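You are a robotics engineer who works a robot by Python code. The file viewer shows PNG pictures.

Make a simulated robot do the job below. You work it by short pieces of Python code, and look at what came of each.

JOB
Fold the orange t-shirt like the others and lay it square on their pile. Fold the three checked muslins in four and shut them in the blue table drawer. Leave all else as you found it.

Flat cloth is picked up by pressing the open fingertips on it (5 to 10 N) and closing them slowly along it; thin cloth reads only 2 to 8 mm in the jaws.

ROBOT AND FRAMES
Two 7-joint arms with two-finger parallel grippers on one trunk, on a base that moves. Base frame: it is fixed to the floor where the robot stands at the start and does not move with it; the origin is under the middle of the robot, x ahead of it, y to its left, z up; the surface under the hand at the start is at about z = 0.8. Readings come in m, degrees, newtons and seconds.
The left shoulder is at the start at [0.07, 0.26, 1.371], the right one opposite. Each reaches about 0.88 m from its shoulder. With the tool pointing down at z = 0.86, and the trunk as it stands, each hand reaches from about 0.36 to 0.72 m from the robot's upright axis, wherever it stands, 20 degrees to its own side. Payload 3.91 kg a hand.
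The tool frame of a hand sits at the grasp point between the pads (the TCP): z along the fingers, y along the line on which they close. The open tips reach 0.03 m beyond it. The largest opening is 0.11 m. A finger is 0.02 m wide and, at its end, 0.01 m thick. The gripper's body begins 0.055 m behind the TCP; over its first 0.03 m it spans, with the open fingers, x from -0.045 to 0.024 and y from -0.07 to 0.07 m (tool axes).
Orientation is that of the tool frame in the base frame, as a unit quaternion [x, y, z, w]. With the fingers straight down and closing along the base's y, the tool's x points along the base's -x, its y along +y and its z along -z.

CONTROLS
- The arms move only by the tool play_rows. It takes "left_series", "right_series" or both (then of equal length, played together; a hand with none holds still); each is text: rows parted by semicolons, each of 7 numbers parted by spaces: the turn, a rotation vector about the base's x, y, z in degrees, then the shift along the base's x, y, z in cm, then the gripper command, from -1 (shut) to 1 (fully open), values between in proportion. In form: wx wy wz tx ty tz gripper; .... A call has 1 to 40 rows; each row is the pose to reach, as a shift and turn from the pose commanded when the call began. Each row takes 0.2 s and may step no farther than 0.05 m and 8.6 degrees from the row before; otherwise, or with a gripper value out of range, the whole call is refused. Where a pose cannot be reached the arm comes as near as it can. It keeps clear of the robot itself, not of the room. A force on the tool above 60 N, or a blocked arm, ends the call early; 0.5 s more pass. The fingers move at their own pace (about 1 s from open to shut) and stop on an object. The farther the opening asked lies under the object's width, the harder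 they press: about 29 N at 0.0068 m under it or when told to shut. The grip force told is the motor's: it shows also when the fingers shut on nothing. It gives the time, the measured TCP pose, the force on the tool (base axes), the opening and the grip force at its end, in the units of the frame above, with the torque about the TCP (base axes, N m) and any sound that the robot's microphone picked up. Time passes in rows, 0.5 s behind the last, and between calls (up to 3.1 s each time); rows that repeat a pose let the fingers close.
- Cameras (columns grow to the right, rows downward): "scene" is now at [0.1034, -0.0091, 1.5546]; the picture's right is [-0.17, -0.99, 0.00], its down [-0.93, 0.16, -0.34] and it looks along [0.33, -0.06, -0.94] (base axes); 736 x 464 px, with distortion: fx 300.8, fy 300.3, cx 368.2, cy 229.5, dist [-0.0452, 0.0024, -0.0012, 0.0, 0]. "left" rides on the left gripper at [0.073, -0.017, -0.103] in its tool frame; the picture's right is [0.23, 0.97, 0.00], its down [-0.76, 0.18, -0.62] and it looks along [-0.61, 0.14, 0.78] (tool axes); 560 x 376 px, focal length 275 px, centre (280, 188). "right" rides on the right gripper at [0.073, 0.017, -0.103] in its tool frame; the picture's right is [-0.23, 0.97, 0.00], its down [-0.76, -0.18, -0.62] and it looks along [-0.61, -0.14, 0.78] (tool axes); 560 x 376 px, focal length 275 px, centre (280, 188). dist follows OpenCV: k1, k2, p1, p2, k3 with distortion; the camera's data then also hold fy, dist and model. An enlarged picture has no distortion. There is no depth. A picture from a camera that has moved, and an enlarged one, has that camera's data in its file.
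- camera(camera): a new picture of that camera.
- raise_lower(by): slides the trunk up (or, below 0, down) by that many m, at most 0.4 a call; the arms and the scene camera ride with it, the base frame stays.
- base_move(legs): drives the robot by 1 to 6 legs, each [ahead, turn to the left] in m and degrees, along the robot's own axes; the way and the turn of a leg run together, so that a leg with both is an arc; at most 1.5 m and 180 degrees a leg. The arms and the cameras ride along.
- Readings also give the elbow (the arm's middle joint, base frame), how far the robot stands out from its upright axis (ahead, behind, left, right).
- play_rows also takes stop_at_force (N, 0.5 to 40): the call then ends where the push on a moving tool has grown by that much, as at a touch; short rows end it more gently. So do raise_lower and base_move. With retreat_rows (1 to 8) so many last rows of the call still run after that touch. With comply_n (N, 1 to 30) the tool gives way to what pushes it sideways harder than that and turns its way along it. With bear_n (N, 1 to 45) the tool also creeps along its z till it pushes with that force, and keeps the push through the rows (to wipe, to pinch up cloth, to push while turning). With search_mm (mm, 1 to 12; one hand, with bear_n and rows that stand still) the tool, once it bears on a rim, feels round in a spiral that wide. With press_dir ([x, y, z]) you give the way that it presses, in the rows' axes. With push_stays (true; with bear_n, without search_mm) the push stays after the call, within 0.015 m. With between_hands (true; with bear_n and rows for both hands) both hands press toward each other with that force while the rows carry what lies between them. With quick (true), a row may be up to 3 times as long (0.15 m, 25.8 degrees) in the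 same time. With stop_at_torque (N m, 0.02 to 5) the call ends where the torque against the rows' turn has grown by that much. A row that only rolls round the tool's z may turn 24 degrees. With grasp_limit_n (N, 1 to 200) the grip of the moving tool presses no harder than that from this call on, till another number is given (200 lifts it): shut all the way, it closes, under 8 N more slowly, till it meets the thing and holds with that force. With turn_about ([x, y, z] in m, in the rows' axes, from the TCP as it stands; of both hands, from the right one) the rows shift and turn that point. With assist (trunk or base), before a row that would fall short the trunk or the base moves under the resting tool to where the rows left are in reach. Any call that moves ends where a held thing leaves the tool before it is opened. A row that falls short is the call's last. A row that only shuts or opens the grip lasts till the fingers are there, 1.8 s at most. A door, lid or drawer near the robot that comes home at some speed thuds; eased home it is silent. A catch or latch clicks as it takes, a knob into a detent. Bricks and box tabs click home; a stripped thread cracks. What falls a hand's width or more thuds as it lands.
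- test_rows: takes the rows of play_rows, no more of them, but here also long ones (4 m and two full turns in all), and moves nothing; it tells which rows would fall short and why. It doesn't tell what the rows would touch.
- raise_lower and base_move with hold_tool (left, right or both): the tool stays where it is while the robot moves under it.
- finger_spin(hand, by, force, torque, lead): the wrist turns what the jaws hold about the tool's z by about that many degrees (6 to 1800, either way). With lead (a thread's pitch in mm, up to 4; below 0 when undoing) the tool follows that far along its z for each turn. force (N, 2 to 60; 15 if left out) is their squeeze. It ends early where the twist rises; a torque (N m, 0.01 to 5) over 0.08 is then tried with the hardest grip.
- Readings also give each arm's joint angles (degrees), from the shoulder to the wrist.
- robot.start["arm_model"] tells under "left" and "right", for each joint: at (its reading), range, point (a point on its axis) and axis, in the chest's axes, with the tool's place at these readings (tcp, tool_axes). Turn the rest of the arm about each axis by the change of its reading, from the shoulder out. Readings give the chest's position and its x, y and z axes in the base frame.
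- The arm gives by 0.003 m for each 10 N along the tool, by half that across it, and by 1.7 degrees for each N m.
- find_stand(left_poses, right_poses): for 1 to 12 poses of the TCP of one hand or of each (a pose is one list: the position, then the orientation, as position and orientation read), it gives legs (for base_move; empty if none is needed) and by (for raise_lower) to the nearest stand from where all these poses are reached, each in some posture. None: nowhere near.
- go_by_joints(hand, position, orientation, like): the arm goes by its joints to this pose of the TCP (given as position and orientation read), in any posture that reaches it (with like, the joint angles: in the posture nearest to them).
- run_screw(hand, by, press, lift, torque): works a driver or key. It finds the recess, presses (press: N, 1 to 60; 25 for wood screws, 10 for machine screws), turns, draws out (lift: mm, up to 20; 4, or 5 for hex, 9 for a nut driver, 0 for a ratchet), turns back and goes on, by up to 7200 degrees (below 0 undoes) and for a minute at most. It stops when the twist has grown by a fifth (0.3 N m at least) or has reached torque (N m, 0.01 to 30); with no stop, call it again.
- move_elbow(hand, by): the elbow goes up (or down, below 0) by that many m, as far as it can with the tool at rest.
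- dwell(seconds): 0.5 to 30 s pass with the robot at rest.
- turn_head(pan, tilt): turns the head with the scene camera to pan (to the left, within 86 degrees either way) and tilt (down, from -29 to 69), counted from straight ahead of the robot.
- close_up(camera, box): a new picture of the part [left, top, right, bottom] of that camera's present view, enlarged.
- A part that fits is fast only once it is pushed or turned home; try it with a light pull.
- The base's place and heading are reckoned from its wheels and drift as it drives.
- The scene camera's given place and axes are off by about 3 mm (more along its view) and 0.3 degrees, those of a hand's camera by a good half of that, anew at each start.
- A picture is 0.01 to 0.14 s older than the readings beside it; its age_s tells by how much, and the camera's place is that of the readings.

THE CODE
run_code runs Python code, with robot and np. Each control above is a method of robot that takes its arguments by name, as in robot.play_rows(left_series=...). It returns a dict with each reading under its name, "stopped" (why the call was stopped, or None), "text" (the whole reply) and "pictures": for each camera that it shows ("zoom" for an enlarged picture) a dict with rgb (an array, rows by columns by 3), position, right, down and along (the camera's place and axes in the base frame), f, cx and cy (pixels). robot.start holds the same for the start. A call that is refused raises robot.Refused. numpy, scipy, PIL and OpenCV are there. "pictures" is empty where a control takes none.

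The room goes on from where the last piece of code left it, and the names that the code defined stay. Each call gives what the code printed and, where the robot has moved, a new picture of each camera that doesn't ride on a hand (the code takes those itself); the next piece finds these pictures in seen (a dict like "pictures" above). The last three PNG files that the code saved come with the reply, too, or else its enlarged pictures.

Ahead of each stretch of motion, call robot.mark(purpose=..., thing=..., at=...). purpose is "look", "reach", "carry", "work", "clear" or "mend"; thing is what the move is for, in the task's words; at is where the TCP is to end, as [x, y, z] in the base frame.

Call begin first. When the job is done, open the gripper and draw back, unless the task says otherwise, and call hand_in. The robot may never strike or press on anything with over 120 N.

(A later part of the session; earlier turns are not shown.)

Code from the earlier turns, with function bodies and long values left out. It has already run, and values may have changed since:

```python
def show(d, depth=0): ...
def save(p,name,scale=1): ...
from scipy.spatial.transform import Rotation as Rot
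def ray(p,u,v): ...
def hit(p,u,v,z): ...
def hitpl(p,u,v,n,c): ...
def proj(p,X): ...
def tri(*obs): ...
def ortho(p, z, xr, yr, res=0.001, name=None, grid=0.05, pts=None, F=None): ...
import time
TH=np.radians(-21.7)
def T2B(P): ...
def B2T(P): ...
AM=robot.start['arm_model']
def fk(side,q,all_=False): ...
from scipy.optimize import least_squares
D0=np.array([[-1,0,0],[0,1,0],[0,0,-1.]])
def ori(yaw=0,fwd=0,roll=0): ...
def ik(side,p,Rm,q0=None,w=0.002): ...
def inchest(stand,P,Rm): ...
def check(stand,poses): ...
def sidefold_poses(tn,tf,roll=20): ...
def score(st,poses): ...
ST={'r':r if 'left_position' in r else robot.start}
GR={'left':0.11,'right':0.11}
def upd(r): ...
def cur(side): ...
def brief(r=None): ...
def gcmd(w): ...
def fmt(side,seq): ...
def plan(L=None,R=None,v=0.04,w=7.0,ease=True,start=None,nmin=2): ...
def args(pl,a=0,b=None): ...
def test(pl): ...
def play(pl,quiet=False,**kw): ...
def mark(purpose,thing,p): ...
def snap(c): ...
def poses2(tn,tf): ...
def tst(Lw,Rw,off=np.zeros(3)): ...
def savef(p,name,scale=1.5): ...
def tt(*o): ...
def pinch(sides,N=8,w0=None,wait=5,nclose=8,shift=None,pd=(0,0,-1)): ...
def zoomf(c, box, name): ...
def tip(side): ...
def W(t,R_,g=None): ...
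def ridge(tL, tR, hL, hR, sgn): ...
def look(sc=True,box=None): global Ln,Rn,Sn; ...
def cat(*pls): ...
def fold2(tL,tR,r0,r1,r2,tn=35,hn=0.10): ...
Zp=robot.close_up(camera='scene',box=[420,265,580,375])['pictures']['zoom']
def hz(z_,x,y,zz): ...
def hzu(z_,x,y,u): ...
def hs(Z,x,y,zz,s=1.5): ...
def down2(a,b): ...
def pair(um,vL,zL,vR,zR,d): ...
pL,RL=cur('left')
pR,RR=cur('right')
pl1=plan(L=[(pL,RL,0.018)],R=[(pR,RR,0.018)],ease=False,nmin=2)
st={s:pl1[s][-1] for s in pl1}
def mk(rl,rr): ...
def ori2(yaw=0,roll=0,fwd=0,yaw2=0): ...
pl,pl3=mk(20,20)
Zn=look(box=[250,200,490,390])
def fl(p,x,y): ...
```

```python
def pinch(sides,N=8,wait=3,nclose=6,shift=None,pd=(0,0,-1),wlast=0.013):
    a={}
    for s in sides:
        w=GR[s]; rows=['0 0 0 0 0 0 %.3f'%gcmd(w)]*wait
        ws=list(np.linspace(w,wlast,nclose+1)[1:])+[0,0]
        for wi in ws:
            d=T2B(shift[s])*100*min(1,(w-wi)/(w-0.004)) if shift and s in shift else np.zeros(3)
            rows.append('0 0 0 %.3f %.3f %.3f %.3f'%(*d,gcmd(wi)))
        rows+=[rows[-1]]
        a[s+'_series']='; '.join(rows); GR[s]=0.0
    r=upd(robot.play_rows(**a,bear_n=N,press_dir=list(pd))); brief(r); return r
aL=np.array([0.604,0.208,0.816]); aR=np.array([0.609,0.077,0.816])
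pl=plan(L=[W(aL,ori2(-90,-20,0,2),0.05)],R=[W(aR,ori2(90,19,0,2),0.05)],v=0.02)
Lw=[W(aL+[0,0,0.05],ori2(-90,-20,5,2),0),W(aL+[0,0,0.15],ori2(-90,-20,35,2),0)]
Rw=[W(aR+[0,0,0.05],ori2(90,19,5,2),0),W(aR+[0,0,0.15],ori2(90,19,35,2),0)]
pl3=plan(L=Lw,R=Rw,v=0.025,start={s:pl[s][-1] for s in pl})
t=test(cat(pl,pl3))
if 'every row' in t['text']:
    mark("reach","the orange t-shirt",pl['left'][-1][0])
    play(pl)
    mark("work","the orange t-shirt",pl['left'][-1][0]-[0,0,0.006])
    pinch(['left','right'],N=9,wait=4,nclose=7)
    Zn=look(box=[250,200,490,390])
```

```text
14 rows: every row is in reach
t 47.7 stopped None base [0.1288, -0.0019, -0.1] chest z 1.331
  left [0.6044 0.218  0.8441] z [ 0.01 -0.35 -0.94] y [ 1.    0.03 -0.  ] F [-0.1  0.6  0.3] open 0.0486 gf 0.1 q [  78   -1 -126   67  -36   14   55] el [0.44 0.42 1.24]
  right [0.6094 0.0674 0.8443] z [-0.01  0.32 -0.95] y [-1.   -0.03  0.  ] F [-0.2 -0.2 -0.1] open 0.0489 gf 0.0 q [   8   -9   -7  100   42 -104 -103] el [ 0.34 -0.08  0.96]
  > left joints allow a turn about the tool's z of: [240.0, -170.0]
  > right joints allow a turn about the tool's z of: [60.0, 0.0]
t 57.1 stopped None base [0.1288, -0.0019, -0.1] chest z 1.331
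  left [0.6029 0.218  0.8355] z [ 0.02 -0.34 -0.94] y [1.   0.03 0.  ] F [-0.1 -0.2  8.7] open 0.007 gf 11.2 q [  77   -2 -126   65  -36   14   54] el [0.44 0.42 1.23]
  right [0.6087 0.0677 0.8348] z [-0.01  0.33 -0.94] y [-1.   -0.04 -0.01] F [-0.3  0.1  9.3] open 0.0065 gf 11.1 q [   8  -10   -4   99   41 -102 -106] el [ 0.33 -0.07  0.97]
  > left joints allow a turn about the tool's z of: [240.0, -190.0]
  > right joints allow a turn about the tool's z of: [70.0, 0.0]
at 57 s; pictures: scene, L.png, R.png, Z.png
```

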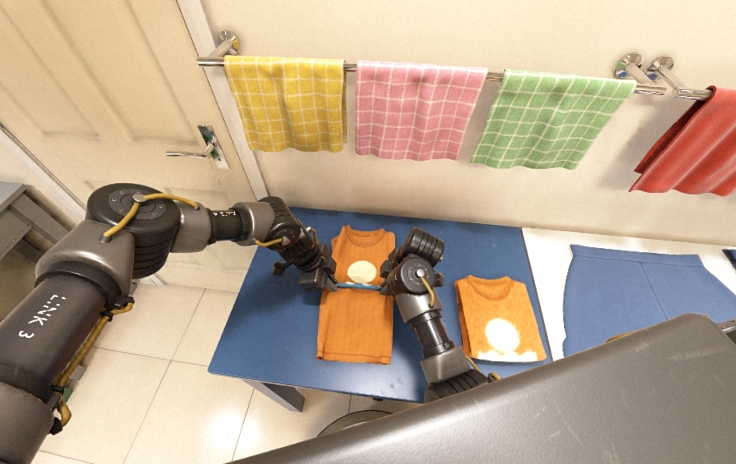

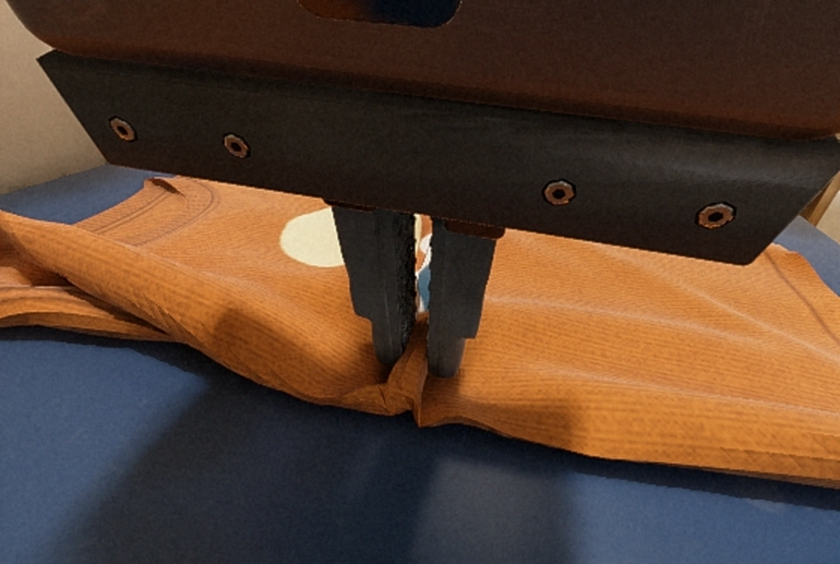

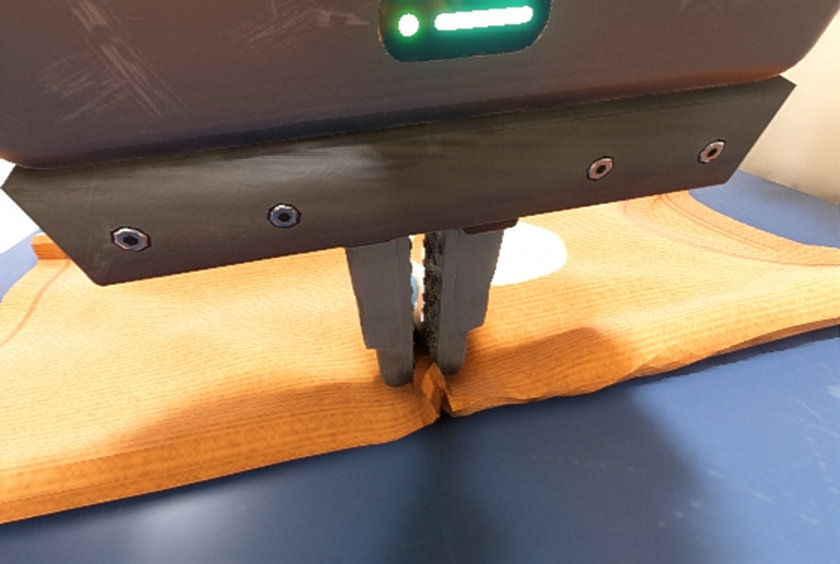

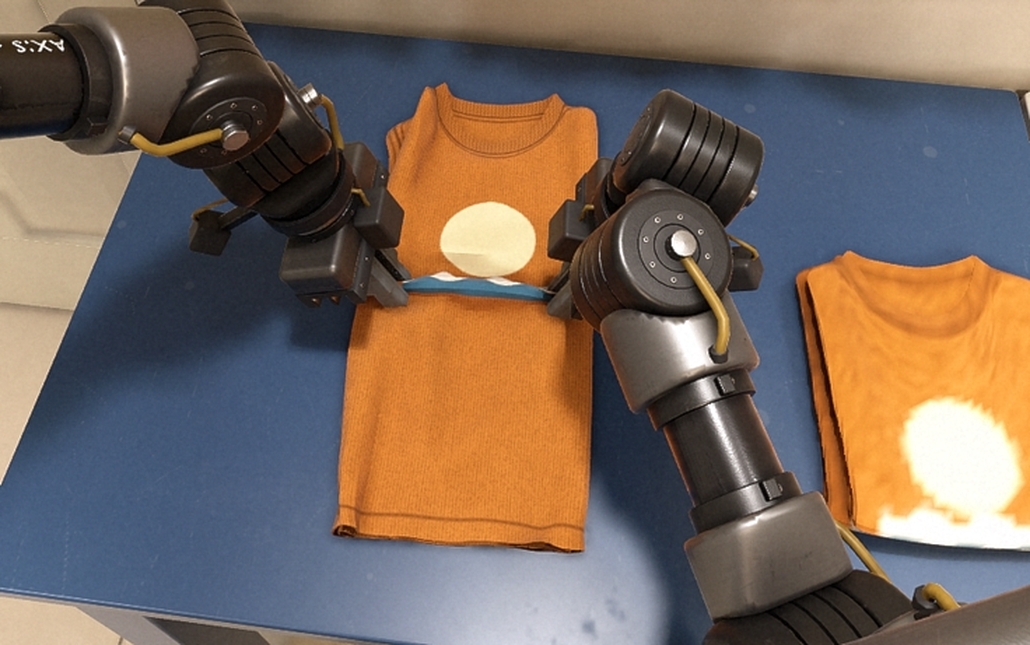

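```python
aL,aR=tip('left'),tip('right'); print(aL,aR)
Lw=[W(aL+[0,0,0.05],ori2(-90,-20,6,2),0),W(aL+[0,0,0.175],ori2(-90,-20,42,2),0)]
Rw=[W(aR+[0,0,0.05],ori2(90,19,6,2),0),W(aR+[0,0,0.175],ori2(90,19,42,2),0)]
pl=plan(L=Lw,R=Rw,v=0.022); t=test(pl)
if 'every row' in t['text']:
    mark("work","the orange t-shirt",pl['left'][-1][0]+[0,0,0.09])
    play(pl)
    if not ST['r']['stopped']:
        r=upd(robot.raise_lower(by=0.09)); brief()
    Zn=look(box=[230,170,510,390])
```

```text
[0.6034 0.2078 0.8073] [0.6085 0.0776 0.8065]
10 rows: every row is in reach
t 59.6 stopped None base [0.1288, -0.0019, -0.1] chest z 1.3314
  left [0.5849 0.2184 0.9993] z [ 0.63 -0.32 -0.71] y [0.75 0.03 0.66] F [-0.   0.1  0.1] open 0.0062 gf 8.5 q [  89   16 -122  115  -20  -42   48] el [0.41 0.53 1.31]
  right [0.5895 0.0676 0.9989] z [ 0.62  0.34 -0.71] y [-0.75 -0.02 -0.66] F [-0.5  0.1  0.2] open 0.0047 gf 28.7 q [ 19  32 -53 136  -3 -91 -13] el [ 0.47 -0.29  1.02]
  > left joints allow a turn about the tool's z of: [230.0, -140.0]
  > right joints allow a turn about the tool's z of: [190.0, -160.0]
t 61.3 stopped None base [0.1288, -0.0019, -0.1] chest z 1.4213
  left [0.5849 0.2177 1.0882] z [ 0.64 -0.32 -0.7 ] y [0.74 0.03 0.67] F [-0.2  0.6  0.1] open 0.0062 gf 8.7 q [  89   16 -122  115  -19  -43   47] el [0.41 0.52 1.4 ]
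  right [0.5909 0.0671 1.0886] z [ 0.62  0.34 -0.71] y [-0.75 -0.02 -0.66] F [-0.5  0.1  0.1] open 0.0047 gf 29.1 q [ 19  32 -52 136  -2 -91 -14] el [ 0.47 -0.29  1.11]
at 62 s; pictures: scene, L.png, R.png, Z.png
```

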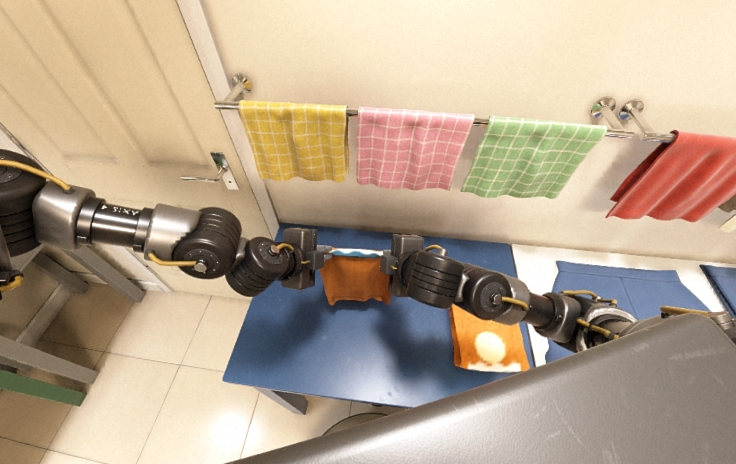

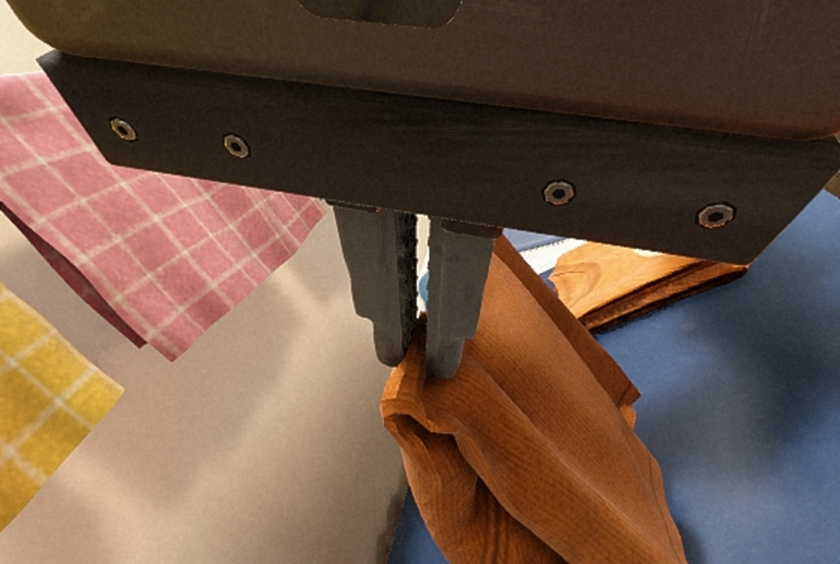

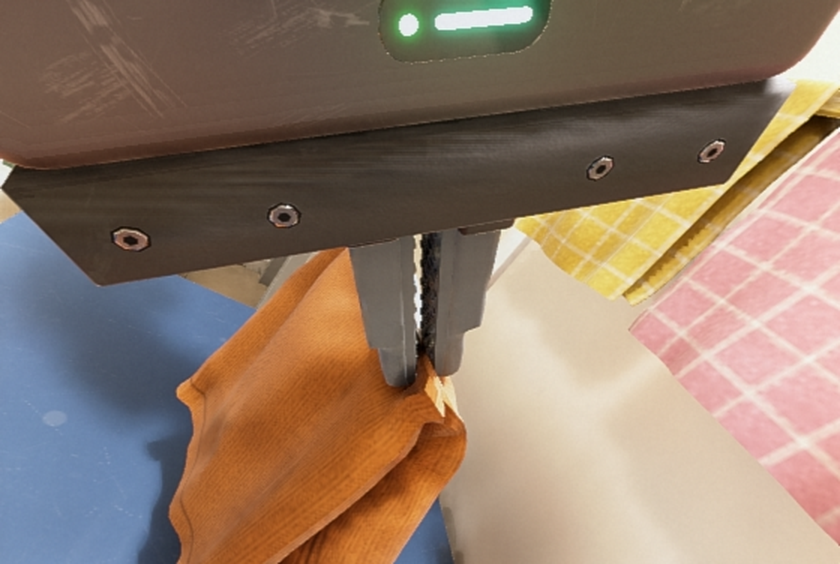

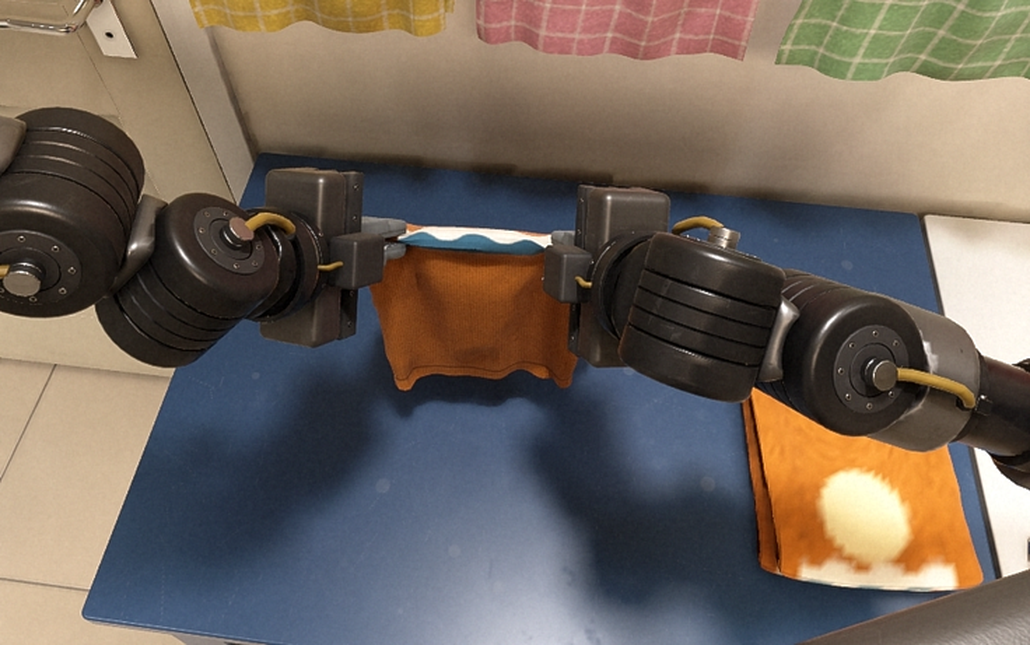

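```python
print(tip('left'),tip('right'))
print('hem R',tt(fl(Ln,640,396),(Zn,569/1.4,386/1.4)))
print('hem L',tt(fl(Rn,178,392),(Zn,404/1.4,389/1.4)))
print('Pbl',tt(fl(Ln,172,361),fl(Rn,629,328)),'Ybr',tt(fl(Ln,125,388),fl(Rn,612,300)))
print('Pbr',tt(fl(Ln,328,205),(Zn,742/1.4,60/1.4)))
print('pile collar L',tt(fl(Ln,551,278),(Zp,356/1.5,63/1.5)))
mark("carry","the orange t-shirt",(0.62,-0.13,1.09))
r=upd(robot.base_move(legs=[[0,-21.6]])); brief()
r=upd(robot.turn_head(pan=-5,tilt=55))
Zn=look(box=[260,160,540,380])
```

```text
[0.604  0.2081 1.0672] [0.6094 0.0774 1.0674]
hem R (array([0.5821, 0.0608, 0.8689]), array([0.002, 0.002]))
hem L (array([0.5626, 0.2125, 0.8712]), array([0.0002, 0.0002]))
Pbl (array([0.7924, 0.165 , 1.1055]), array([0.0018, 0.0018])) Ybr (array([0.7937, 0.1945, 1.1119]), array([0.0022, 0.0022]))
Pbr (array([ 0.7729, -0.0561,  1.1193]), array([0.0016, 0.0016]))
pile collar L (array([ 0.6356, -0.1318,  0.8887]), array([0.0036, 0.0036]))
t 63.9 stopped None base [0.1254, 0.0033, -22.3] chest z 1.4213
  left [0.6147 0.032  1.0885] z [ 0.47 -0.54 -0.7 ] y [ 0.7  -0.26  0.67] F [-0.   0.3 -0.3] open 0.006 gf 8.5 q [  89   16 -122  115  -19  -43   47] el [0.56 0.38 1.4 ]
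  right [ 0.5634 -0.1097  1.0887] z [ 0.7   0.08 -0.71] y [-0.7   0.26 -0.67] F [-0.5  0.4  0.2] open 0.0047 gf 28.7 q [ 19  32 -52 136  -3 -91 -14] el [ 0.32 -0.39  1.11]
at 65 s; pictures: scene, L.png, R.png, Z.png
```

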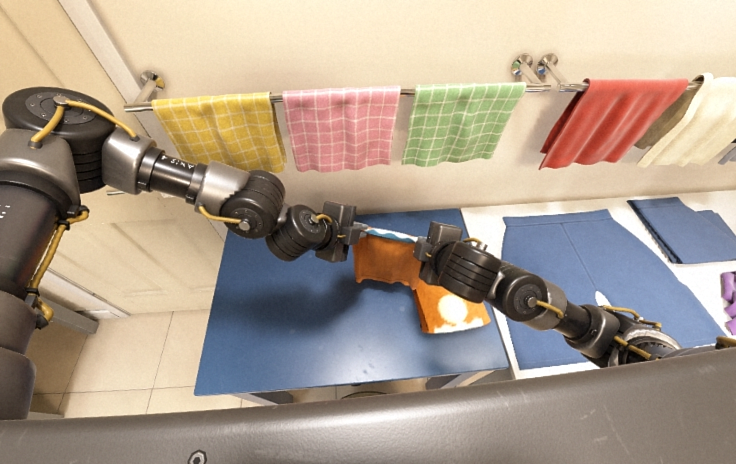

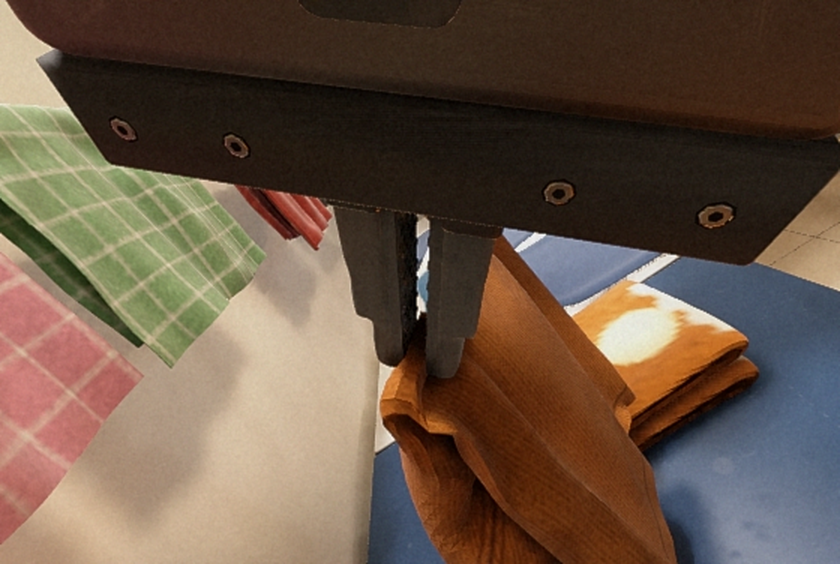

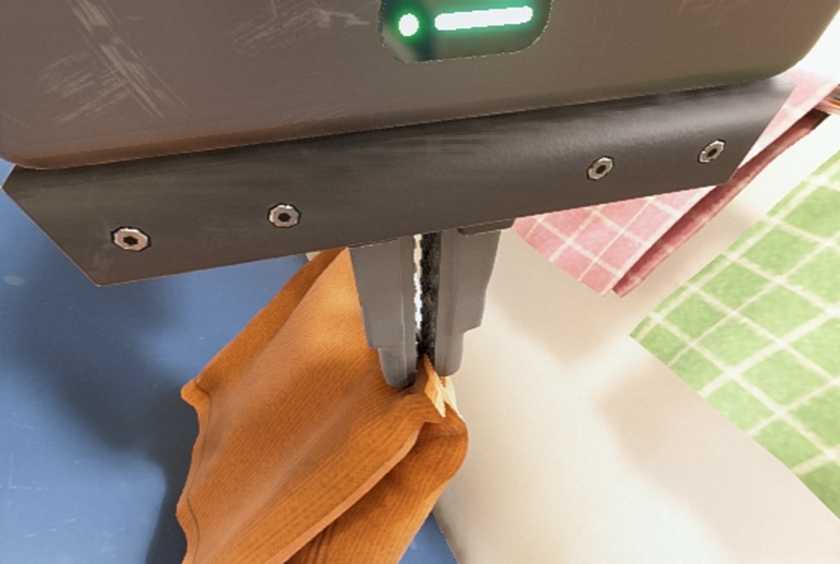

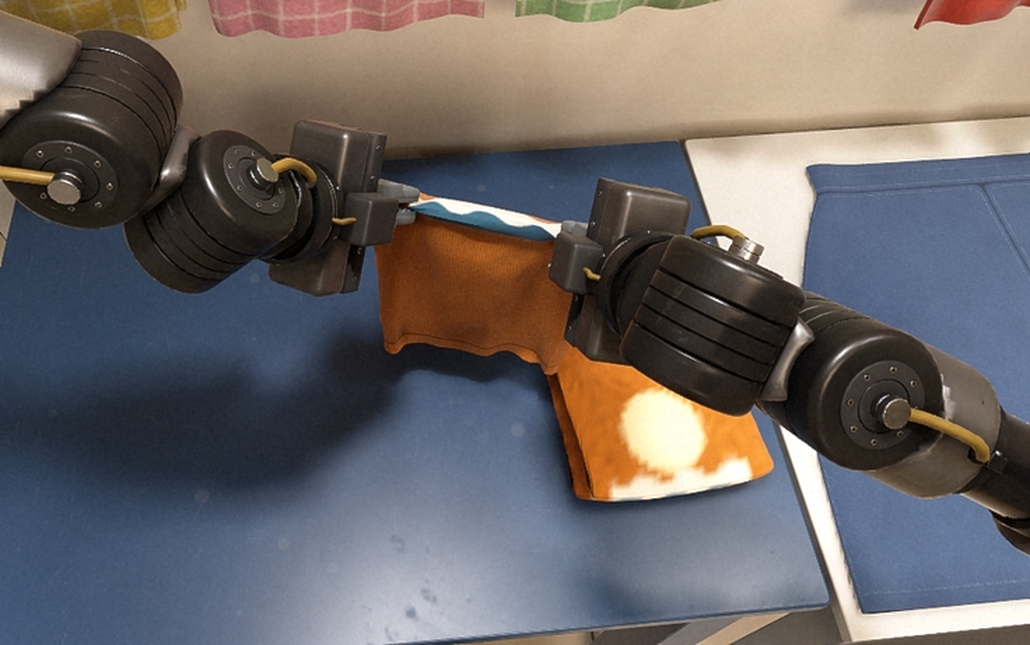

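```python
print('pile front-left top',tt(fl(Ln,748,343),(Zn,593/1.4,499/1.4)))
print('pile front-left low',tt(fl(Ln,759,374),(Zn,577/1.4,497/1.4)))
print('sun',tt(fl(Ln,637,336),(Zn,663/1.4,430/1.4)))
print('Gbl',tt(fl(Ln,171,368),fl(Rn,630,336)),'Pbr',tt(fl(Ln,143,377),fl(Rn,603,293)))
ortho(Sn,0.80,(0.3,0.92),(-0.40,0.50),res=0.0008,name='o1.png',F=T2B);
ortho(Zn,0.84,(0.40,0.72),(-0.36,-0.06),res=0.0005,name='o0.png',F=T2B,grid=0.02);
```

```text
pile front-left top (array([ 0.4507, -0.1364,  0.8316]), array([0.0008, 0.0008]))
pile front-left low (array([ 0.4593, -0.1265,  0.8091]), array([0.0001, 0.0001]))
sun (array([ 0.5052, -0.2139,  0.8345]), array([0.0007, 0.0007]))
Gbl (array([ 0.7913, -0.0984,  1.102 ]), array([0.002, 0.002])) Pbr (array([ 0.7815, -0.0662,  1.1119]), array([0.0011, 0.0011]))
at 65 s; pictures: o1.png, o0.png
```

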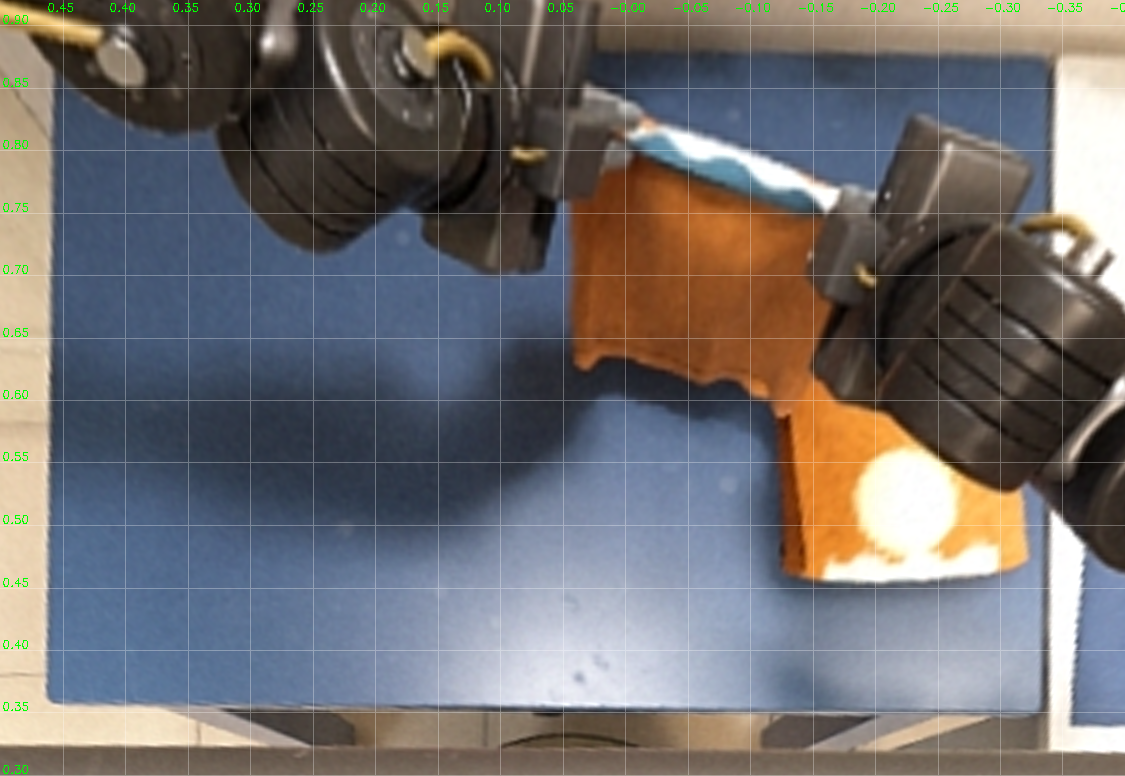

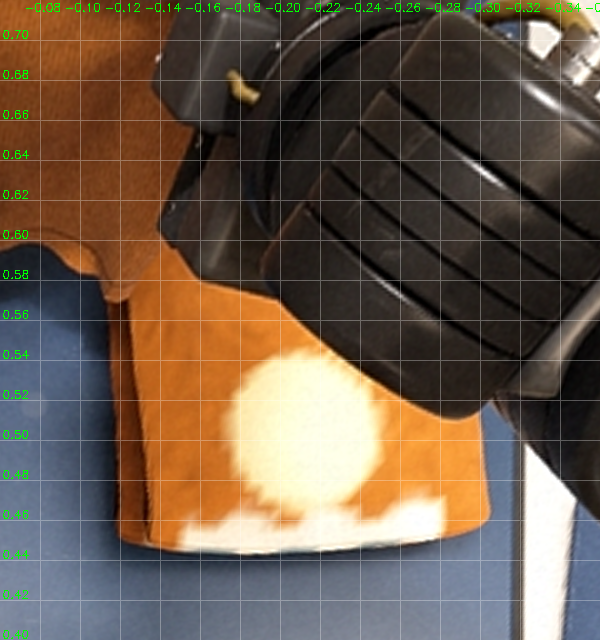

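```python
PA=4.5; pe=np.array([np.cos(np.radians(PA)),np.sin(np.radians(PA)),0]); pn=np.array([-pe[1],pe[0],0]); PF=np.array([0.446,-0.221,0])
def two(c,yaw,fwd,half=0.0655,g=0):
    n=np.array([-np.sin(np.radians(yaw)),np.cos(np.radians(yaw)),0]); c=np.array(c,float)
    return W(c+half*n,ori2(-90,-20,fwd,yaw),g),W(c-half*n,ori2(90,19,fwd,yaw),g)
def onp(s,z): return PF+s*pe+[0,0,z]
def twoplan(ws,**k): return plan(L=[w[0] for w in ws],R=[w[1] for w in ws],**k)
print((tip('left')+tip('right'))/2,np.linalg.norm(tip('left')-tip('right')))
pl=twoplan([two((0.69,-0.13,1.066),-5,42),two(onp(0.277,1.055),PA,42),two(onp(0.275,1.018),PA,42)],v=0.025)
pl2=twoplan([two(onp(0.215,1.003),PA,42),two(onp(0.12,0.935),PA,42),two(onp(0.022,0.855),PA,42)],v=0.02,start={s:pl[s][-1] for s in pl})
t=test(cat(pl,pl2))
if 'every row' in t['text']:
    mark("carry","the orange t-shirt",pl2['left'][-1][0])
    play(pl); Zn=look(box=[340,170,600,370])
```

```text
[ 0.6065 -0.0469  1.0674] 0.13082116109986597
31 rows: left hand would fall short: row 22, 23, 24, 25, 26, 27, 28, 29, 30, 31 (row 22: the arm would meet the other arm; short by 0.018 m and 0.0 degrees; the last pose is in reach with the trunk moved by -0.05 m; with assist the robot looks for a place from which the rows are in reach)
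right hand would fall short: row 9, 10, 11, 12, 13, 14, 15, 16, 17, 18, 19, 20, 21, 22, 23, 24, 25, 26, 27, 28, 29, 30, 31 (row 9: the arm would meet the robot's body; short by 0.027 m and 3.0 degrees; another posture of the arm reaches the last pose; with assist the robot looks for a place from which the rows are in reach)
at 65 s; pictures: scene
```

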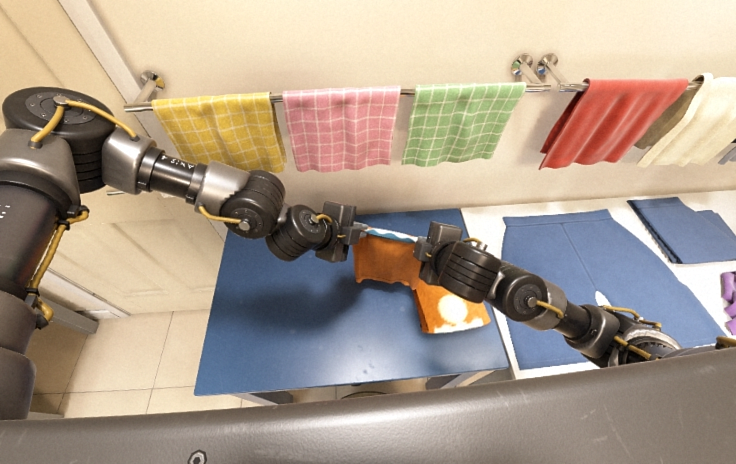

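```python
def stand():
    r=ST['r']; b=r['robot x, y, heading']; c=B2T(r['chest position']); return (c[0],c[1],b[2]-np.degrees(TH),c[2])
def track(side,seq,every=3):
    """minimal-change IK along a path, like a differential solver"""
    rg=np.array(AM[side]['range'],float); q=np.array(ST['r'][side+'_joint angles'],float)
    for i,(P,Rm,g) in enumerate(seq):
        p,R_=inchest(stand(),P,Rm); q0=q.copy()
        def f(q):
            t,R=fk(side,q); return np.concatenate([(t-p),0.2*Rot.from_matrix(R@R_.T).as_rotvec(),2e-5*(q-q0)])
        s=least_squares(f,np.clip(q0,rg[:,0]+.1,rg[:,1]-.1),bounds=(rg[:,0],rg[:,1]),x_scale=50,max_nfev=40); q=s.x
        if i%every==0 or i==len(seq)-1: print(side,i+1,np.round(P,3),np.round(q).astype(int),round(float(np.linalg.norm(s.fun[:6])),4))
track('right',cat(pl,pl2)['right'])
def two(c,yaw,fwd,half=0.0655,g=0,rl=20,rr=19,fr=None):
    n=np.array([-np.sin(np.radians(yaw)),np.cos(np.radians(yaw)),0]); c=np.array(c,float)
    return W(c+half*n,ori2(-90,-rl,fwd,yaw),g),W(c-half*n,ori2(90,rr,fr or fwd,yaw),g)
for f1,f2,f3 in ((30,30,35),(55,55,45),(65,60,45)):
    pl=twoplan([two((0.69,-0.13,1.066),-5,42,fr=(42+f1)/2),two(onp(0.277,1.055),PA,42,fr=f1),two(onp(0.275,1.018),PA,42,fr=f1)],v=0.025)
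    pl2=twoplan([two(onp(0.215,1.003),PA,42,fr=f1),two(onp(0.12,0.935),PA,42,fr=f2),two(onp(0.022,0.855),PA,42,fr=f3)],v=0.02,start={s:pl[s][-1] for s in pl})
    print(f1,f2,f3); t=test(cat(pl,pl2))
```

```text
right 1 [ 0.57  -0.116  1.089] [ 18  32 -51 135   3 -89 -22] 0.0
right 4 [ 0.621 -0.156  1.088] [   5   -7  -11  128   45  -89 -122] 0.0
right 7 [ 0.667 -0.207  1.087] [  19  -18   15  117   50  -98 -158] 0.0
right 10 [ 0.708 -0.273  1.079] [  33  -17   38  103   39 -104 -172] 0.0
right 13 [ 0.707 -0.276  1.039] [  37  -22   53   99   24  -98 -172] 0.0
right 16 [ 0.668 -0.279  1.031] [  33  -23   54  105   22 -102 -172] 0.004
right 19 [ 0.618 -0.283  1.009] [  28  -23   54  110   21 -106 -172] 0.0168
right 22 [ 0.573 -0.286  0.973] [  24  -23   57  111   19 -108 -172] 0.0337
right 25 [ 0.529 -0.29   0.937] [  59  -17  138  109  -57 -109 -172] 0.0
right 28 [ 0.485 -0.293  0.902] [  55  -11  147  105  -67 -111 -172] 0.0076
right 31 [ 0.455 -0.296  0.876] [  50  -10  147  101  -67 -110 -172] 0.0144
30 30 35
31 rows: left hand would fall short: row 26, 27 (row 26: the arm would meet the robot's body; short by 0.018 m and 0.0 degrees; the last pose is in reach with the trunk moved by -0.05 m; with assist the robot looks for a place from which the rows are in reach)
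right hand would fall short: row 21, 22, 23, 24, 25, 26, 27, 28, 29, 30, 31 (row 21: the arm would meet the robot's body; short by 0.019 m and 0.0 degrees; another posture of the arm reaches the last pose; with assist the robot looks for a place from which the rows are in reach)
55 55 45
31 rows: left hand would fall short: row 18, 27, 28, 29, 30, 31 (row 18: the arm would meet the other arm; short by 0.011 m and 0.0 degrees; the last pose is in reach with the trunk moved by -0.05 m; with assist the robot looks for a place from which the rows are in reach)
right hand would fall short: row 5, 6, 7, 8, 9, 10, 11, 12, 13, 14, 15, 16, 17, 18, 19, 20, 21, 22, 23, 24, 25, 26, 27, 28, 29, 30, 31 (row 5: the arm would meet the robot's body; short by 0.012 m and 1.0 degrees; another posture of the arm reaches the last pose; with assist the robot looks for a place from which the rows are in reach)
65 60 45
31 rows: left hand would fall short: row 12, 18, 19, 20, 21, 22, 23, 24, 25, 26, 27, 28, 29, 30, 31 (row 12: the arm would meet the other arm; short by 0.004 m and 0.0 degrees; the last pose is in reach with the trunk moved by -0.05 m; with assist the robot looks for a place from which the rows are in reach)
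right hand would fall short: row 3, 4, 5, 6, 7, 8, 9, 10, 11, 12, 13, 14, 15, 16, 17, 18, 19, 20, 21, 22, 23, 24, 25, 26, 27, 28, 29, 30, 31 (row 3: the arm can't take that pose from this posture; short by 0.006 m and 1.0 degrees; another posture of the arm reaches the last pose; with assist the robot looks for a place from which the rows are in reach)
at 65 s; pictures: scene
```

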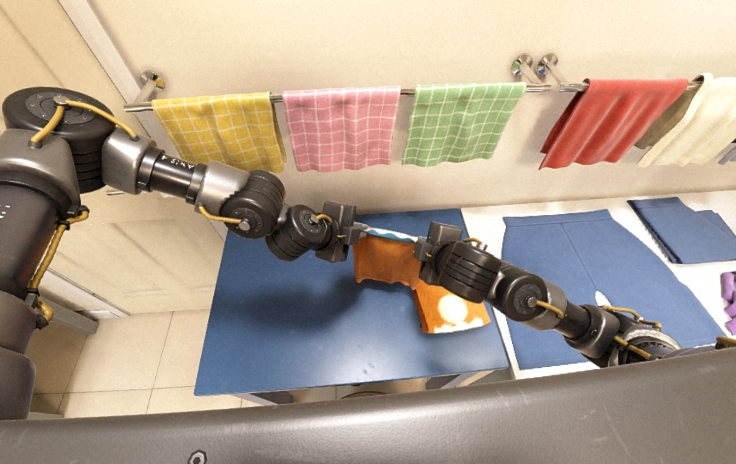

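```python
def jac(side,q):
    t,R,pts=fk(side,q,True); J=np.zeros((6,7))
    for i in range(7):
        dq=np.array(q,float); dq[i]+=0.01; t2,R2=fk(side,dq)
        J[:3,i]=(t2-t)/0.01; J[3:,i]=0.2*Rot.from_matrix(R2@R.T).as_rotvec()/0.01
    return J
def elb(side,q,st=None):
    st=st or stand(); return Rot.from_euler('z',st[2],degrees=True).as_matrix()@fk(side,q,True)[2][3]+[st[0],st[1],st[3]]
def selfmotion(side,q,sgn,n=30,step=4):
    q=np.array(q,float); t0,R0_=fk(side,q); out=[]; prev=None; rg=np.array(AM[side]['range'],float)
    for k in range(n):
        J=jac(side,q); nv=np.linalg.svd(J)[2][-1]
        if prev is None:
            if (elb(side,q+nv)[2]-elb(side,q)[2])*sgn<0: nv=-nv
        elif nv@prev<0: nv=-nv
        prev=nv; q=q+step*nv
        for _ in range(2):
            t,R=fk(side,q); e=np.concatenate([t0-t,0.2*Rot.from_matrix(R0_@R.T).as_rotvec()]); q=q+np.linalg.pinv(jac(side,q))@e
        if np.any(q<rg[:,0]) or np.any(q>rg[:,1]): break
        out.append(q.copy())
    return out
sm=selfmotion('right',ST['r']['right_joint angles'],+1,n=50)
for q in sm[::3]: print(np.round(q).astype(int),np.round(elb('right',q),3))
def track(side,seq,every=3,q=None):
    rg=np.array(AM[side]['range'],float); q=np.array(ST['r'][side+'_joint angles'] if q is None else q,float)
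    for i,(P,Rm,g) in enumerate(seq):
        p,R_=inchest(stand(),P,Rm); q0=q.copy()
        def f(q):
            t,R=fk(side,q); return np.concatenate([(t-p),0.2*Rot.from_matrix(R@R_.T).as_rotvec(),2e-5*(q-q0)])
        s=least_squares(f,np.clip(q0,rg[:,0]+.1,rg[:,1]-.1),bounds=(rg[:,0],rg[:,1]),x_scale=50,max_nfev=40); q=s.x
        if i%every==0 or i==len(seq)-1: print(side,i+1,np.round(P,3),np.round(q).astype(int),round(float(np.linalg.norm(s.fun[:6])),4),np.round(elb(side,q),2))
pl=twoplan([two((0.69,-0.13,1.066),-5,42),two(onp(0.277,1.055),PA,42),two(onp(0.275,1.018),PA,42)],v=0.025)
pl2=twoplan([two(onp(0.215,1.003),PA,42),two(onp(0.12,0.935),PA,42),two(onp(0.022,0.855),PA,42)],v=0.02,start={s:pl[s][-1] for s in pl})
qq=[q for q in sm if elb('right',q)[2]>1.25][0]
track('right',cat(pl,pl2)['right'],q=qq); track('left',cat(pl,pl2)['left'])
```

```text
[ 21  33 -55 136  -1 -91 -13] [ 0.322 -0.4    1.12 ]
[ 27  36 -64 136   5 -91 -12] [ 0.343 -0.414  1.139]
[ 32  38 -72 136  11 -91 -10] [ 0.364 -0.423  1.159]
[ 38  39 -81 136  16 -91  -9] [ 0.385 -0.429  1.18 ]
[ 45  40 -89 136  22 -91  -7] [ 0.405 -0.432  1.2  ]
[ 51  40 -98 136  27 -91  -6] [ 0.425 -0.432  1.221]
[  57   39 -107  136   33  -91   -5] [ 0.444 -0.428  1.242]
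[  63   37 -115  136   38  -90   -4] [ 0.463 -0.421  1.264]
[  68   35 -124  136   44  -90   -2] [ 0.482 -0.41   1.285]
[  73   32 -132  136   50  -90   -1] [ 0.501 -0.395  1.307]
[  78   28 -140  136   57  -89    1] [ 0.518 -0.376  1.328]
right 1 [ 0.57  -0.116  1.089] [  58   39 -110  135   43  -89  -14] 0.0 [ 0.45 -0.43  1.25]
right 4 [ 0.621 -0.156  1.088] [  15   11  -35  127   84  -90 -130] 0.0001 [ 0.31 -0.27  1.06]
right 7 [ 0.667 -0.207  1.087] [  20   -3   -3  115   84 -102 -169] 0.0 [ 0.35 -0.19  1.08]
right 10 [ 0.708 -0.273  1.079] [  33  -17   38  103   39 -104 -172] 0.0 [ 0.41 -0.12  1.13]
right 13 [ 0.707 -0.276  1.039] [  37  -22   53   99   24  -98 -172] 0.0 [ 0.42 -0.1   1.14]
right 16 [ 0.668 -0.279  1.031] [  33  -23   54  105   22 -102 -172] 0.004 [ 0.4  -0.09  1.13]
right 19 [ 0.618 -0.283  1.009] [  28  -23   54  110   21 -106 -172] 0.0168 [ 0.37 -0.09  1.11]
right 22 [ 0.573 -0.286  0.973] [  24  -23   57  111   19 -108 -172] 0.0337 [ 0.35 -0.09  1.1 ]
right 25 [ 0.529 -0.29   0.937] [  59  -17  138  109  -57 -109 -172] 0.0 [ 0.49 -0.13  1.21]
right 28 [ 0.485 -0.293  0.902] [  55  -11  147  105  -67 -111 -172] 0.0076 [ 0.48 -0.16  1.19]
right 31 [ 0.455 -0.296  0.876] [  50  -10  147  101  -67 -110 -172] 0.0144 [ 0.46 -0.17  1.16]
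left 1 [0.62  0.027 1.088] [  89   15 -122  114  -20  -43   49] 0.0 [0.57 0.38 1.4 ]
left 4 [ 0.653 -0.009  1.088] [  88    8 -118  105  -28  -43   60] 0.0 [0.57 0.33 1.39]
left 7 [ 0.679 -0.056  1.087] [  86   -1 -114   93  -38  -44   70] 0.0 [0.57 0.27 1.38]
left 10 [ 0.697 -0.122  1.079] [  82  -14 -110   74  -46  -43   76] 0.0 [0.55 0.18 1.36]
left 13 [ 0.695 -0.125  1.039] [  78  -16 -114   69  -40  -43   73] 0.0 [0.54 0.18 1.34]
left 16 [ 0.656 -0.128  1.031] [  76  -16 -113   75  -44  -49   77] 0.0 [0.53 0.17 1.32]
left 19 [ 0.606 -0.132  1.009] [  72  -18 -114   79  -48  -56   82] 0.0 [0.52 0.16 1.3 ]
left 22 [ 0.561 -0.136  0.973] [  66  -20 -117   79  -47  -62   84] 0.0 [0.5  0.15 1.27]
left 25 [ 0.517 -0.139  0.937] [  61  -22 -122   77  -45  -66   85] 0.0 [0.48 0.14 1.24]
left 28 [ 0.473 -0.143  0.902] [  53  -23 -125   75  -37  -71   78] 0.0 [0.45 0.14 1.21]
left 31 [ 0.443 -0.145  0.876] [  48  -23 -129   73  -27  -73   70] 0.0 [0.43 0.14 1.18]
at 65 s; pictures: none, as the robot has not moved
```

```python
import re
def short(pl):
    n=len(next(iter(pl.values()))); k=int(np.ceil(n/40))
    pl2={s:q[::-1][::k][::-1] for s,q in pl.items()}
    tx=robot.test_rows(**args(pl2))['text']
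    if 'every row' in tx: return 'OK'
    return ' | '.join(m[0]+' '+m[1].split(',')[0]+'..'+m[1].split(',')[-1]+' '+m[2] for m in re.findall(r'(\w+) hand would fall short: row ([\d, ]+) \(row \d+: ([^;]+;[^;]+)',tx))
t0=time.time()
for f1,f2,f3,rr in ((30,20,20,19),(20,15,15,19),(20,25,30,19),(30,30,30,30),(20,20,25,30),(30,30,30,10),(15,10,15,28)):
    pl=twoplan([two((0.69,-0.13,1.066),-5,42,fr=(42+f1)/2,rr=(19+rr)/2),two(onp(0.277,1.055),PA,42,fr=f1,rr=rr),two(onp(0.275,1.018),PA,42,fr=f1,rr=rr)],v=0.025)
    pl2=twoplan([two(onp(0.215,1.003),PA,40,fr=f1,rr=rr),two(onp(0.12,0.935),PA,35,fr=f2,rr=rr),two(onp(0.022,0.855),PA,30,fr=f3,rr=rr)],v=0.02,start={s:pl[s][-1] for s in pl})
    print(f1,f2,f3,rr,len(pl['left']),short(cat(pl,pl2)))
print(time.time()-t0)
```

```text
30 20 20 19 13 right 26.. 31 the arm would meet the robot's body; short by 0.009 m and 0.0 degrees
20 15 15 19 13 right 29.. 31 the arm would meet the robot's body; short by 0.008 m and 0.0 degrees
20 25 30 19 13 left 30.. 31 the arm would meet the robot's body; short by 0.006 m and 0.0 degrees | right 22.. 31 the arm would meet the robot's body; short by 0.01 m and 1.0 degrees
30 30 30 30 13 left 20.. 23 the arm would meet the other arm; short by 0.008 m and 0.0 degrees | right 17.. 23 the arm would meet the robot's body; short by 0.006 m and 0.0 degrees
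20 20 25 30 13 left 19.. 21 the arm would meet the other arm; short by 0.003 m and 0.0 degrees | right 9.. 27 joint 6 at its end (1 is at the shoulder); short by 0.019 m and 4.0 degrees
30 30 30 10 13 left 29.. 31 the arm would meet the robot's body; short by 0.007 m and 0.0 degrees | right 21.. 31 the arm would meet the robot's body; short by 0.008 m and 0.0 degrees
15 10 15 28 13 left 20.. 21 the arm would meet the other arm; short by 0.014 m and 1.0 degrees | right 9.. 29 joint 6 at its end (1 is at the shoulder); short by 0.03 m and 6.0 degrees
3.9604153633117676
at 65 s; pictures: scene
```

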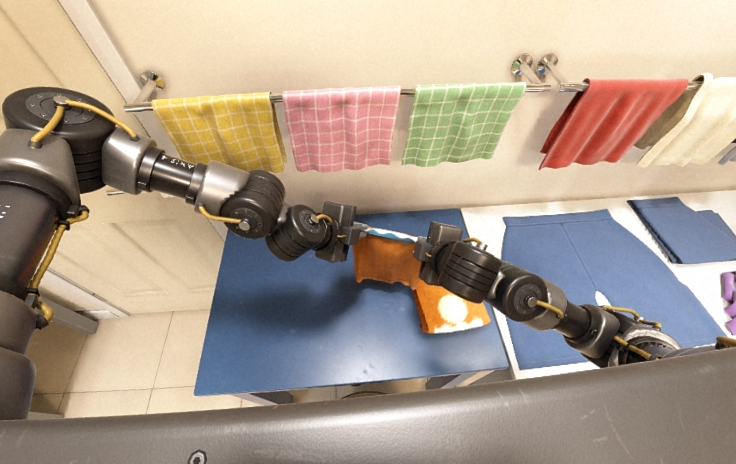

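```python
c0=(tip('left')+tip('right'))/2
for w0,y0,f0 in (((0.69,-0.06,1.066),-18,50),((0.68,-0.06,1.066),-10,48),((0.66,-0.055,1.066),-5,48),((0.69,-0.07,1.066),-15,42)):
    pl=twoplan([two(w0,y0,42,fr=f0),two((0.725,-0.13,1.064),-3,42,fr=f0),two(onp(0.277,1.055),PA,42),two(onp(0.275,1.018),PA,42)],v=0.025)
    pl2=twoplan([two(onp(0.215,1.003),PA,42),two(onp(0.12,0.935),PA,38),two(onp(0.022,0.855),PA,33)],v=0.02,start={s:pl[s][-1] for s in pl})
    print(w0,y0,f0,len(pl['left']),short(cat(pl,pl2)))
    track('right',cat(pl,pl2)['right'],every=5)
```

```text
(0.69, -0.06, 1.066) -18 50 14 OK
right 1 [ 0.573 -0.111  1.088] [ 21  33 -53 134  -5 -90 -11] 0.0 [ 0.32 -0.4   1.12]
right 6 [ 0.672 -0.147  1.083] [ 44  44 -68 119 -23 -65  14] 0.0 [ 0.4  -0.45  1.22]
right 11 [ 0.709 -0.272  1.078] [ 50  59 -65 103 -35 -20   9] 0.0 [ 0.36 -0.52  1.29]
right 16 [ 0.687 -0.278  1.036] [ 45  59 -67 102 -28 -19   4] 0.0 [ 0.35 -0.52  1.28]
right 21 [ 0.604 -0.284  0.998] [ 34  66 -70 111 -17 -23   0] 0.0 [ 0.3  -0.55  1.28]
right 26 [ 0.531 -0.29   0.939] [ 24  67 -74 112  -6 -22  -7] 0.0 [ 0.26 -0.55  1.27]
right 31 [ 0.463 -0.295  0.883] [ 15  66 -78 109   3 -20 -12] 0.0 [ 0.24 -0.55  1.25]
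right 32 [ 0.458 -0.296  0.879] [ 14  66 -78 108   4 -20 -13] 0.0 [ 0.24 -0.55  1.25]
(0.68, -0.06, 1.066) -10 48 14 OK
right 1 [ 0.573 -0.111  1.088] [ 19  32 -52 134  -2 -89 -16] 0.0 [ 0.31 -0.39  1.11]
right 6 [ 0.672 -0.152  1.084] [ 17 -14  28 116 -84 -73 -34] 0.0001 [ 0.32 -0.14  1.07]
right 11 [ 0.709 -0.272  1.078] [ 24  25   8  97 -84 -41 -14] 0.0 [ 0.36 -0.38  1.12]
right 16 [ 0.687 -0.278  1.036] [ 18  24  10  97 -78 -40 -23] 0.0 [ 0.32 -0.37  1.1 ]
right 21 [ 0.604 -0.284  0.998] [  3  24  16 107 -78 -37 -24] 0.0 [ 0.24 -0.37  1.08]
right 26 [ 0.531 -0.29   0.939] [ -9  21  20 108 -73 -36 -33] 0.0 [ 0.16 -0.36  1.07]
right 31 [ 0.463 -0.295  0.883] [-19  18  23 105 -67 -33 -44] 0.0 [ 0.1  -0.34  1.07]
right 32 [ 0.458 -0.296  0.879] [-19  18  23 104 -67 -33 -45] 0.0 [ 0.1  -0.34  1.08]
(0.66, -0.055, 1.066) -5 48 14 left 12.. 32 the arm would meet the other arm; short by 0.005 m and 0.0 degrees | right 3.. 32 the arm can't take that pose from this posture; short by 0.021 m and 5.0 degrees
right 1 [ 0.572 -0.111  1.088] [ 18  32 -51 134   1 -88 -21] 0.0 [ 0.31 -0.39  1.11]
right 6 [ 0.671 -0.157  1.084] [  18  -23    9  117   65  -90 -172] 0.0088 [ 0.33 -0.07  1.1 ]
right 11 [ 0.709 -0.272  1.078] [  34  -18   40  103   36 -103 -171] 0.0 [ 0.41 -0.12  1.13]
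right 16 [ 0.687 -0.278  1.036] [  35  -23   55  103   21 -100 -172] 0.0003 [ 0.41 -0.09  1.14]
right 21 [ 0.604 -0.284  0.998] [  26  -23   54  111   21 -107 -172] 0.0178 [ 0.36 -0.09  1.11]
right 26 [ 0.531 -0.29   0.939] [  20  -23   59  111   16 -107 -172] 0.0333 [ 0.33 -0.09  1.09]
right 31 [ 0.463 -0.295  0.883] [  45  -20  128  107  -47 -105 -172] 0.0 [ 0.43 -0.11  1.15]
right 32 [ 0.458 -0.296  0.879] [  45  -20  129  106  -48 -105 -172] 0.0 [ 0.43 -0.11  1.15]
(0.69, -0.07, 1.066) -15 42 14 left 11.. 32 the arm would meet the other arm; short by 0.018 m and 2.0 degrees | right 7.. 32 the arm would meet the robot's body; short by 0.026 m and 4.0 degrees
right 1 [ 0.572 -0.111  1.088] [ 19  31 -51 134   0 -90 -18] 0.0 [ 0.31 -0.39  1.11]
right 6 [ 0.672 -0.154  1.087] [  11  -22   12  119    8  -86 -111] 0.0 [ 0.29 -0.08  1.08]
right 11 [ 0.709 -0.272  1.079] [  33  -17   39  103   37 -103 -171] 0.0 [ 0.41 -0.12  1.13]
right 16 [ 0.687 -0.278  1.036] [  35  -23   55  103   21 -100 -172] 0.0003 [ 0.41 -0.09  1.14]
right 21 [ 0.604 -0.284  0.998] [  26  -23   54  111   21 -107 -172] 0.0178 [ 0.36 -0.09  1.11]
right 26 [ 0.531 -0.29   0.939] [  20  -23   59  111   16 -107 -172] 0.0333 [ 0.33 -0.09  1.09]
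right 31 [ 0.463 -0.295  0.883] [  45  -20  128  107  -47 -105 -172] 0.0 [ 0.43 -0.11  1.15]
right 32 [ 0.458 -0.296  0.879] [  45  -20  129  106  -48 -105 -172] 0.0 [ 0.43 -0.11  1.15]
at 65 s; pictures: scene
```

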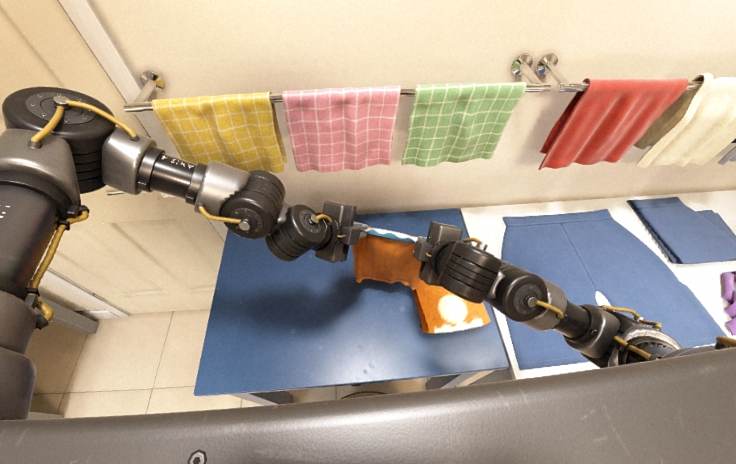

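```python
pl=twoplan([two((0.685,-0.06,1.066),-18,42,fr=50),two((0.72,-0.13,1.064),-3,42,fr=50),two(onp(0.277,1.055),PA,42),two(onp(0.275,1.018),PA,42)],v=0.022)
pl2=twoplan([two(onp(0.215,1.003),PA,42),two(onp(0.12,0.935),PA,38),two(onp(0.022,0.855),PA,33)],v=0.02,start={s:pl[s][-1] for s in pl})
sh=short(cat(pl,pl2)); print(sh)
if sh=='OK':
    mark("carry","the orange t-shirt",pl2['left'][-1][0])
    play(pl); Zn=look(box=[380,170,600,350])
```

```text
OK
t 68.7 stopped None base [0.1254, 0.0033, -22.2] chest z 1.4213
  left [ 0.6948 -0.126   1.0395] z [ 0.65 -0.3  -0.7 ] y [0.74 0.06 0.67] F [-0.1  0.1  0.2] open 0.006 gf 8.8 q [  78  -15 -113   70  -40  -43   72] el [0.54 0.18 1.33]
  right [ 0.7073 -0.2765  1.0391] z [ 0.6   0.37 -0.7 ] y [-0.74 -0.06 -0.67] F [-0.6  0.3  0. ] open 0.0044 gf 29.0 q [ 55  58 -79  99 -25 -17   8] el [ 0.37 -0.52  1.3 ]
  > left joints allow a turn about the tool's z of: [260.0, -190.0]
  > right joints allow a turn about the tool's z of: [170.0, -190.0]
at 69 s; pictures: scene, L.png, R.png, Z.png
```

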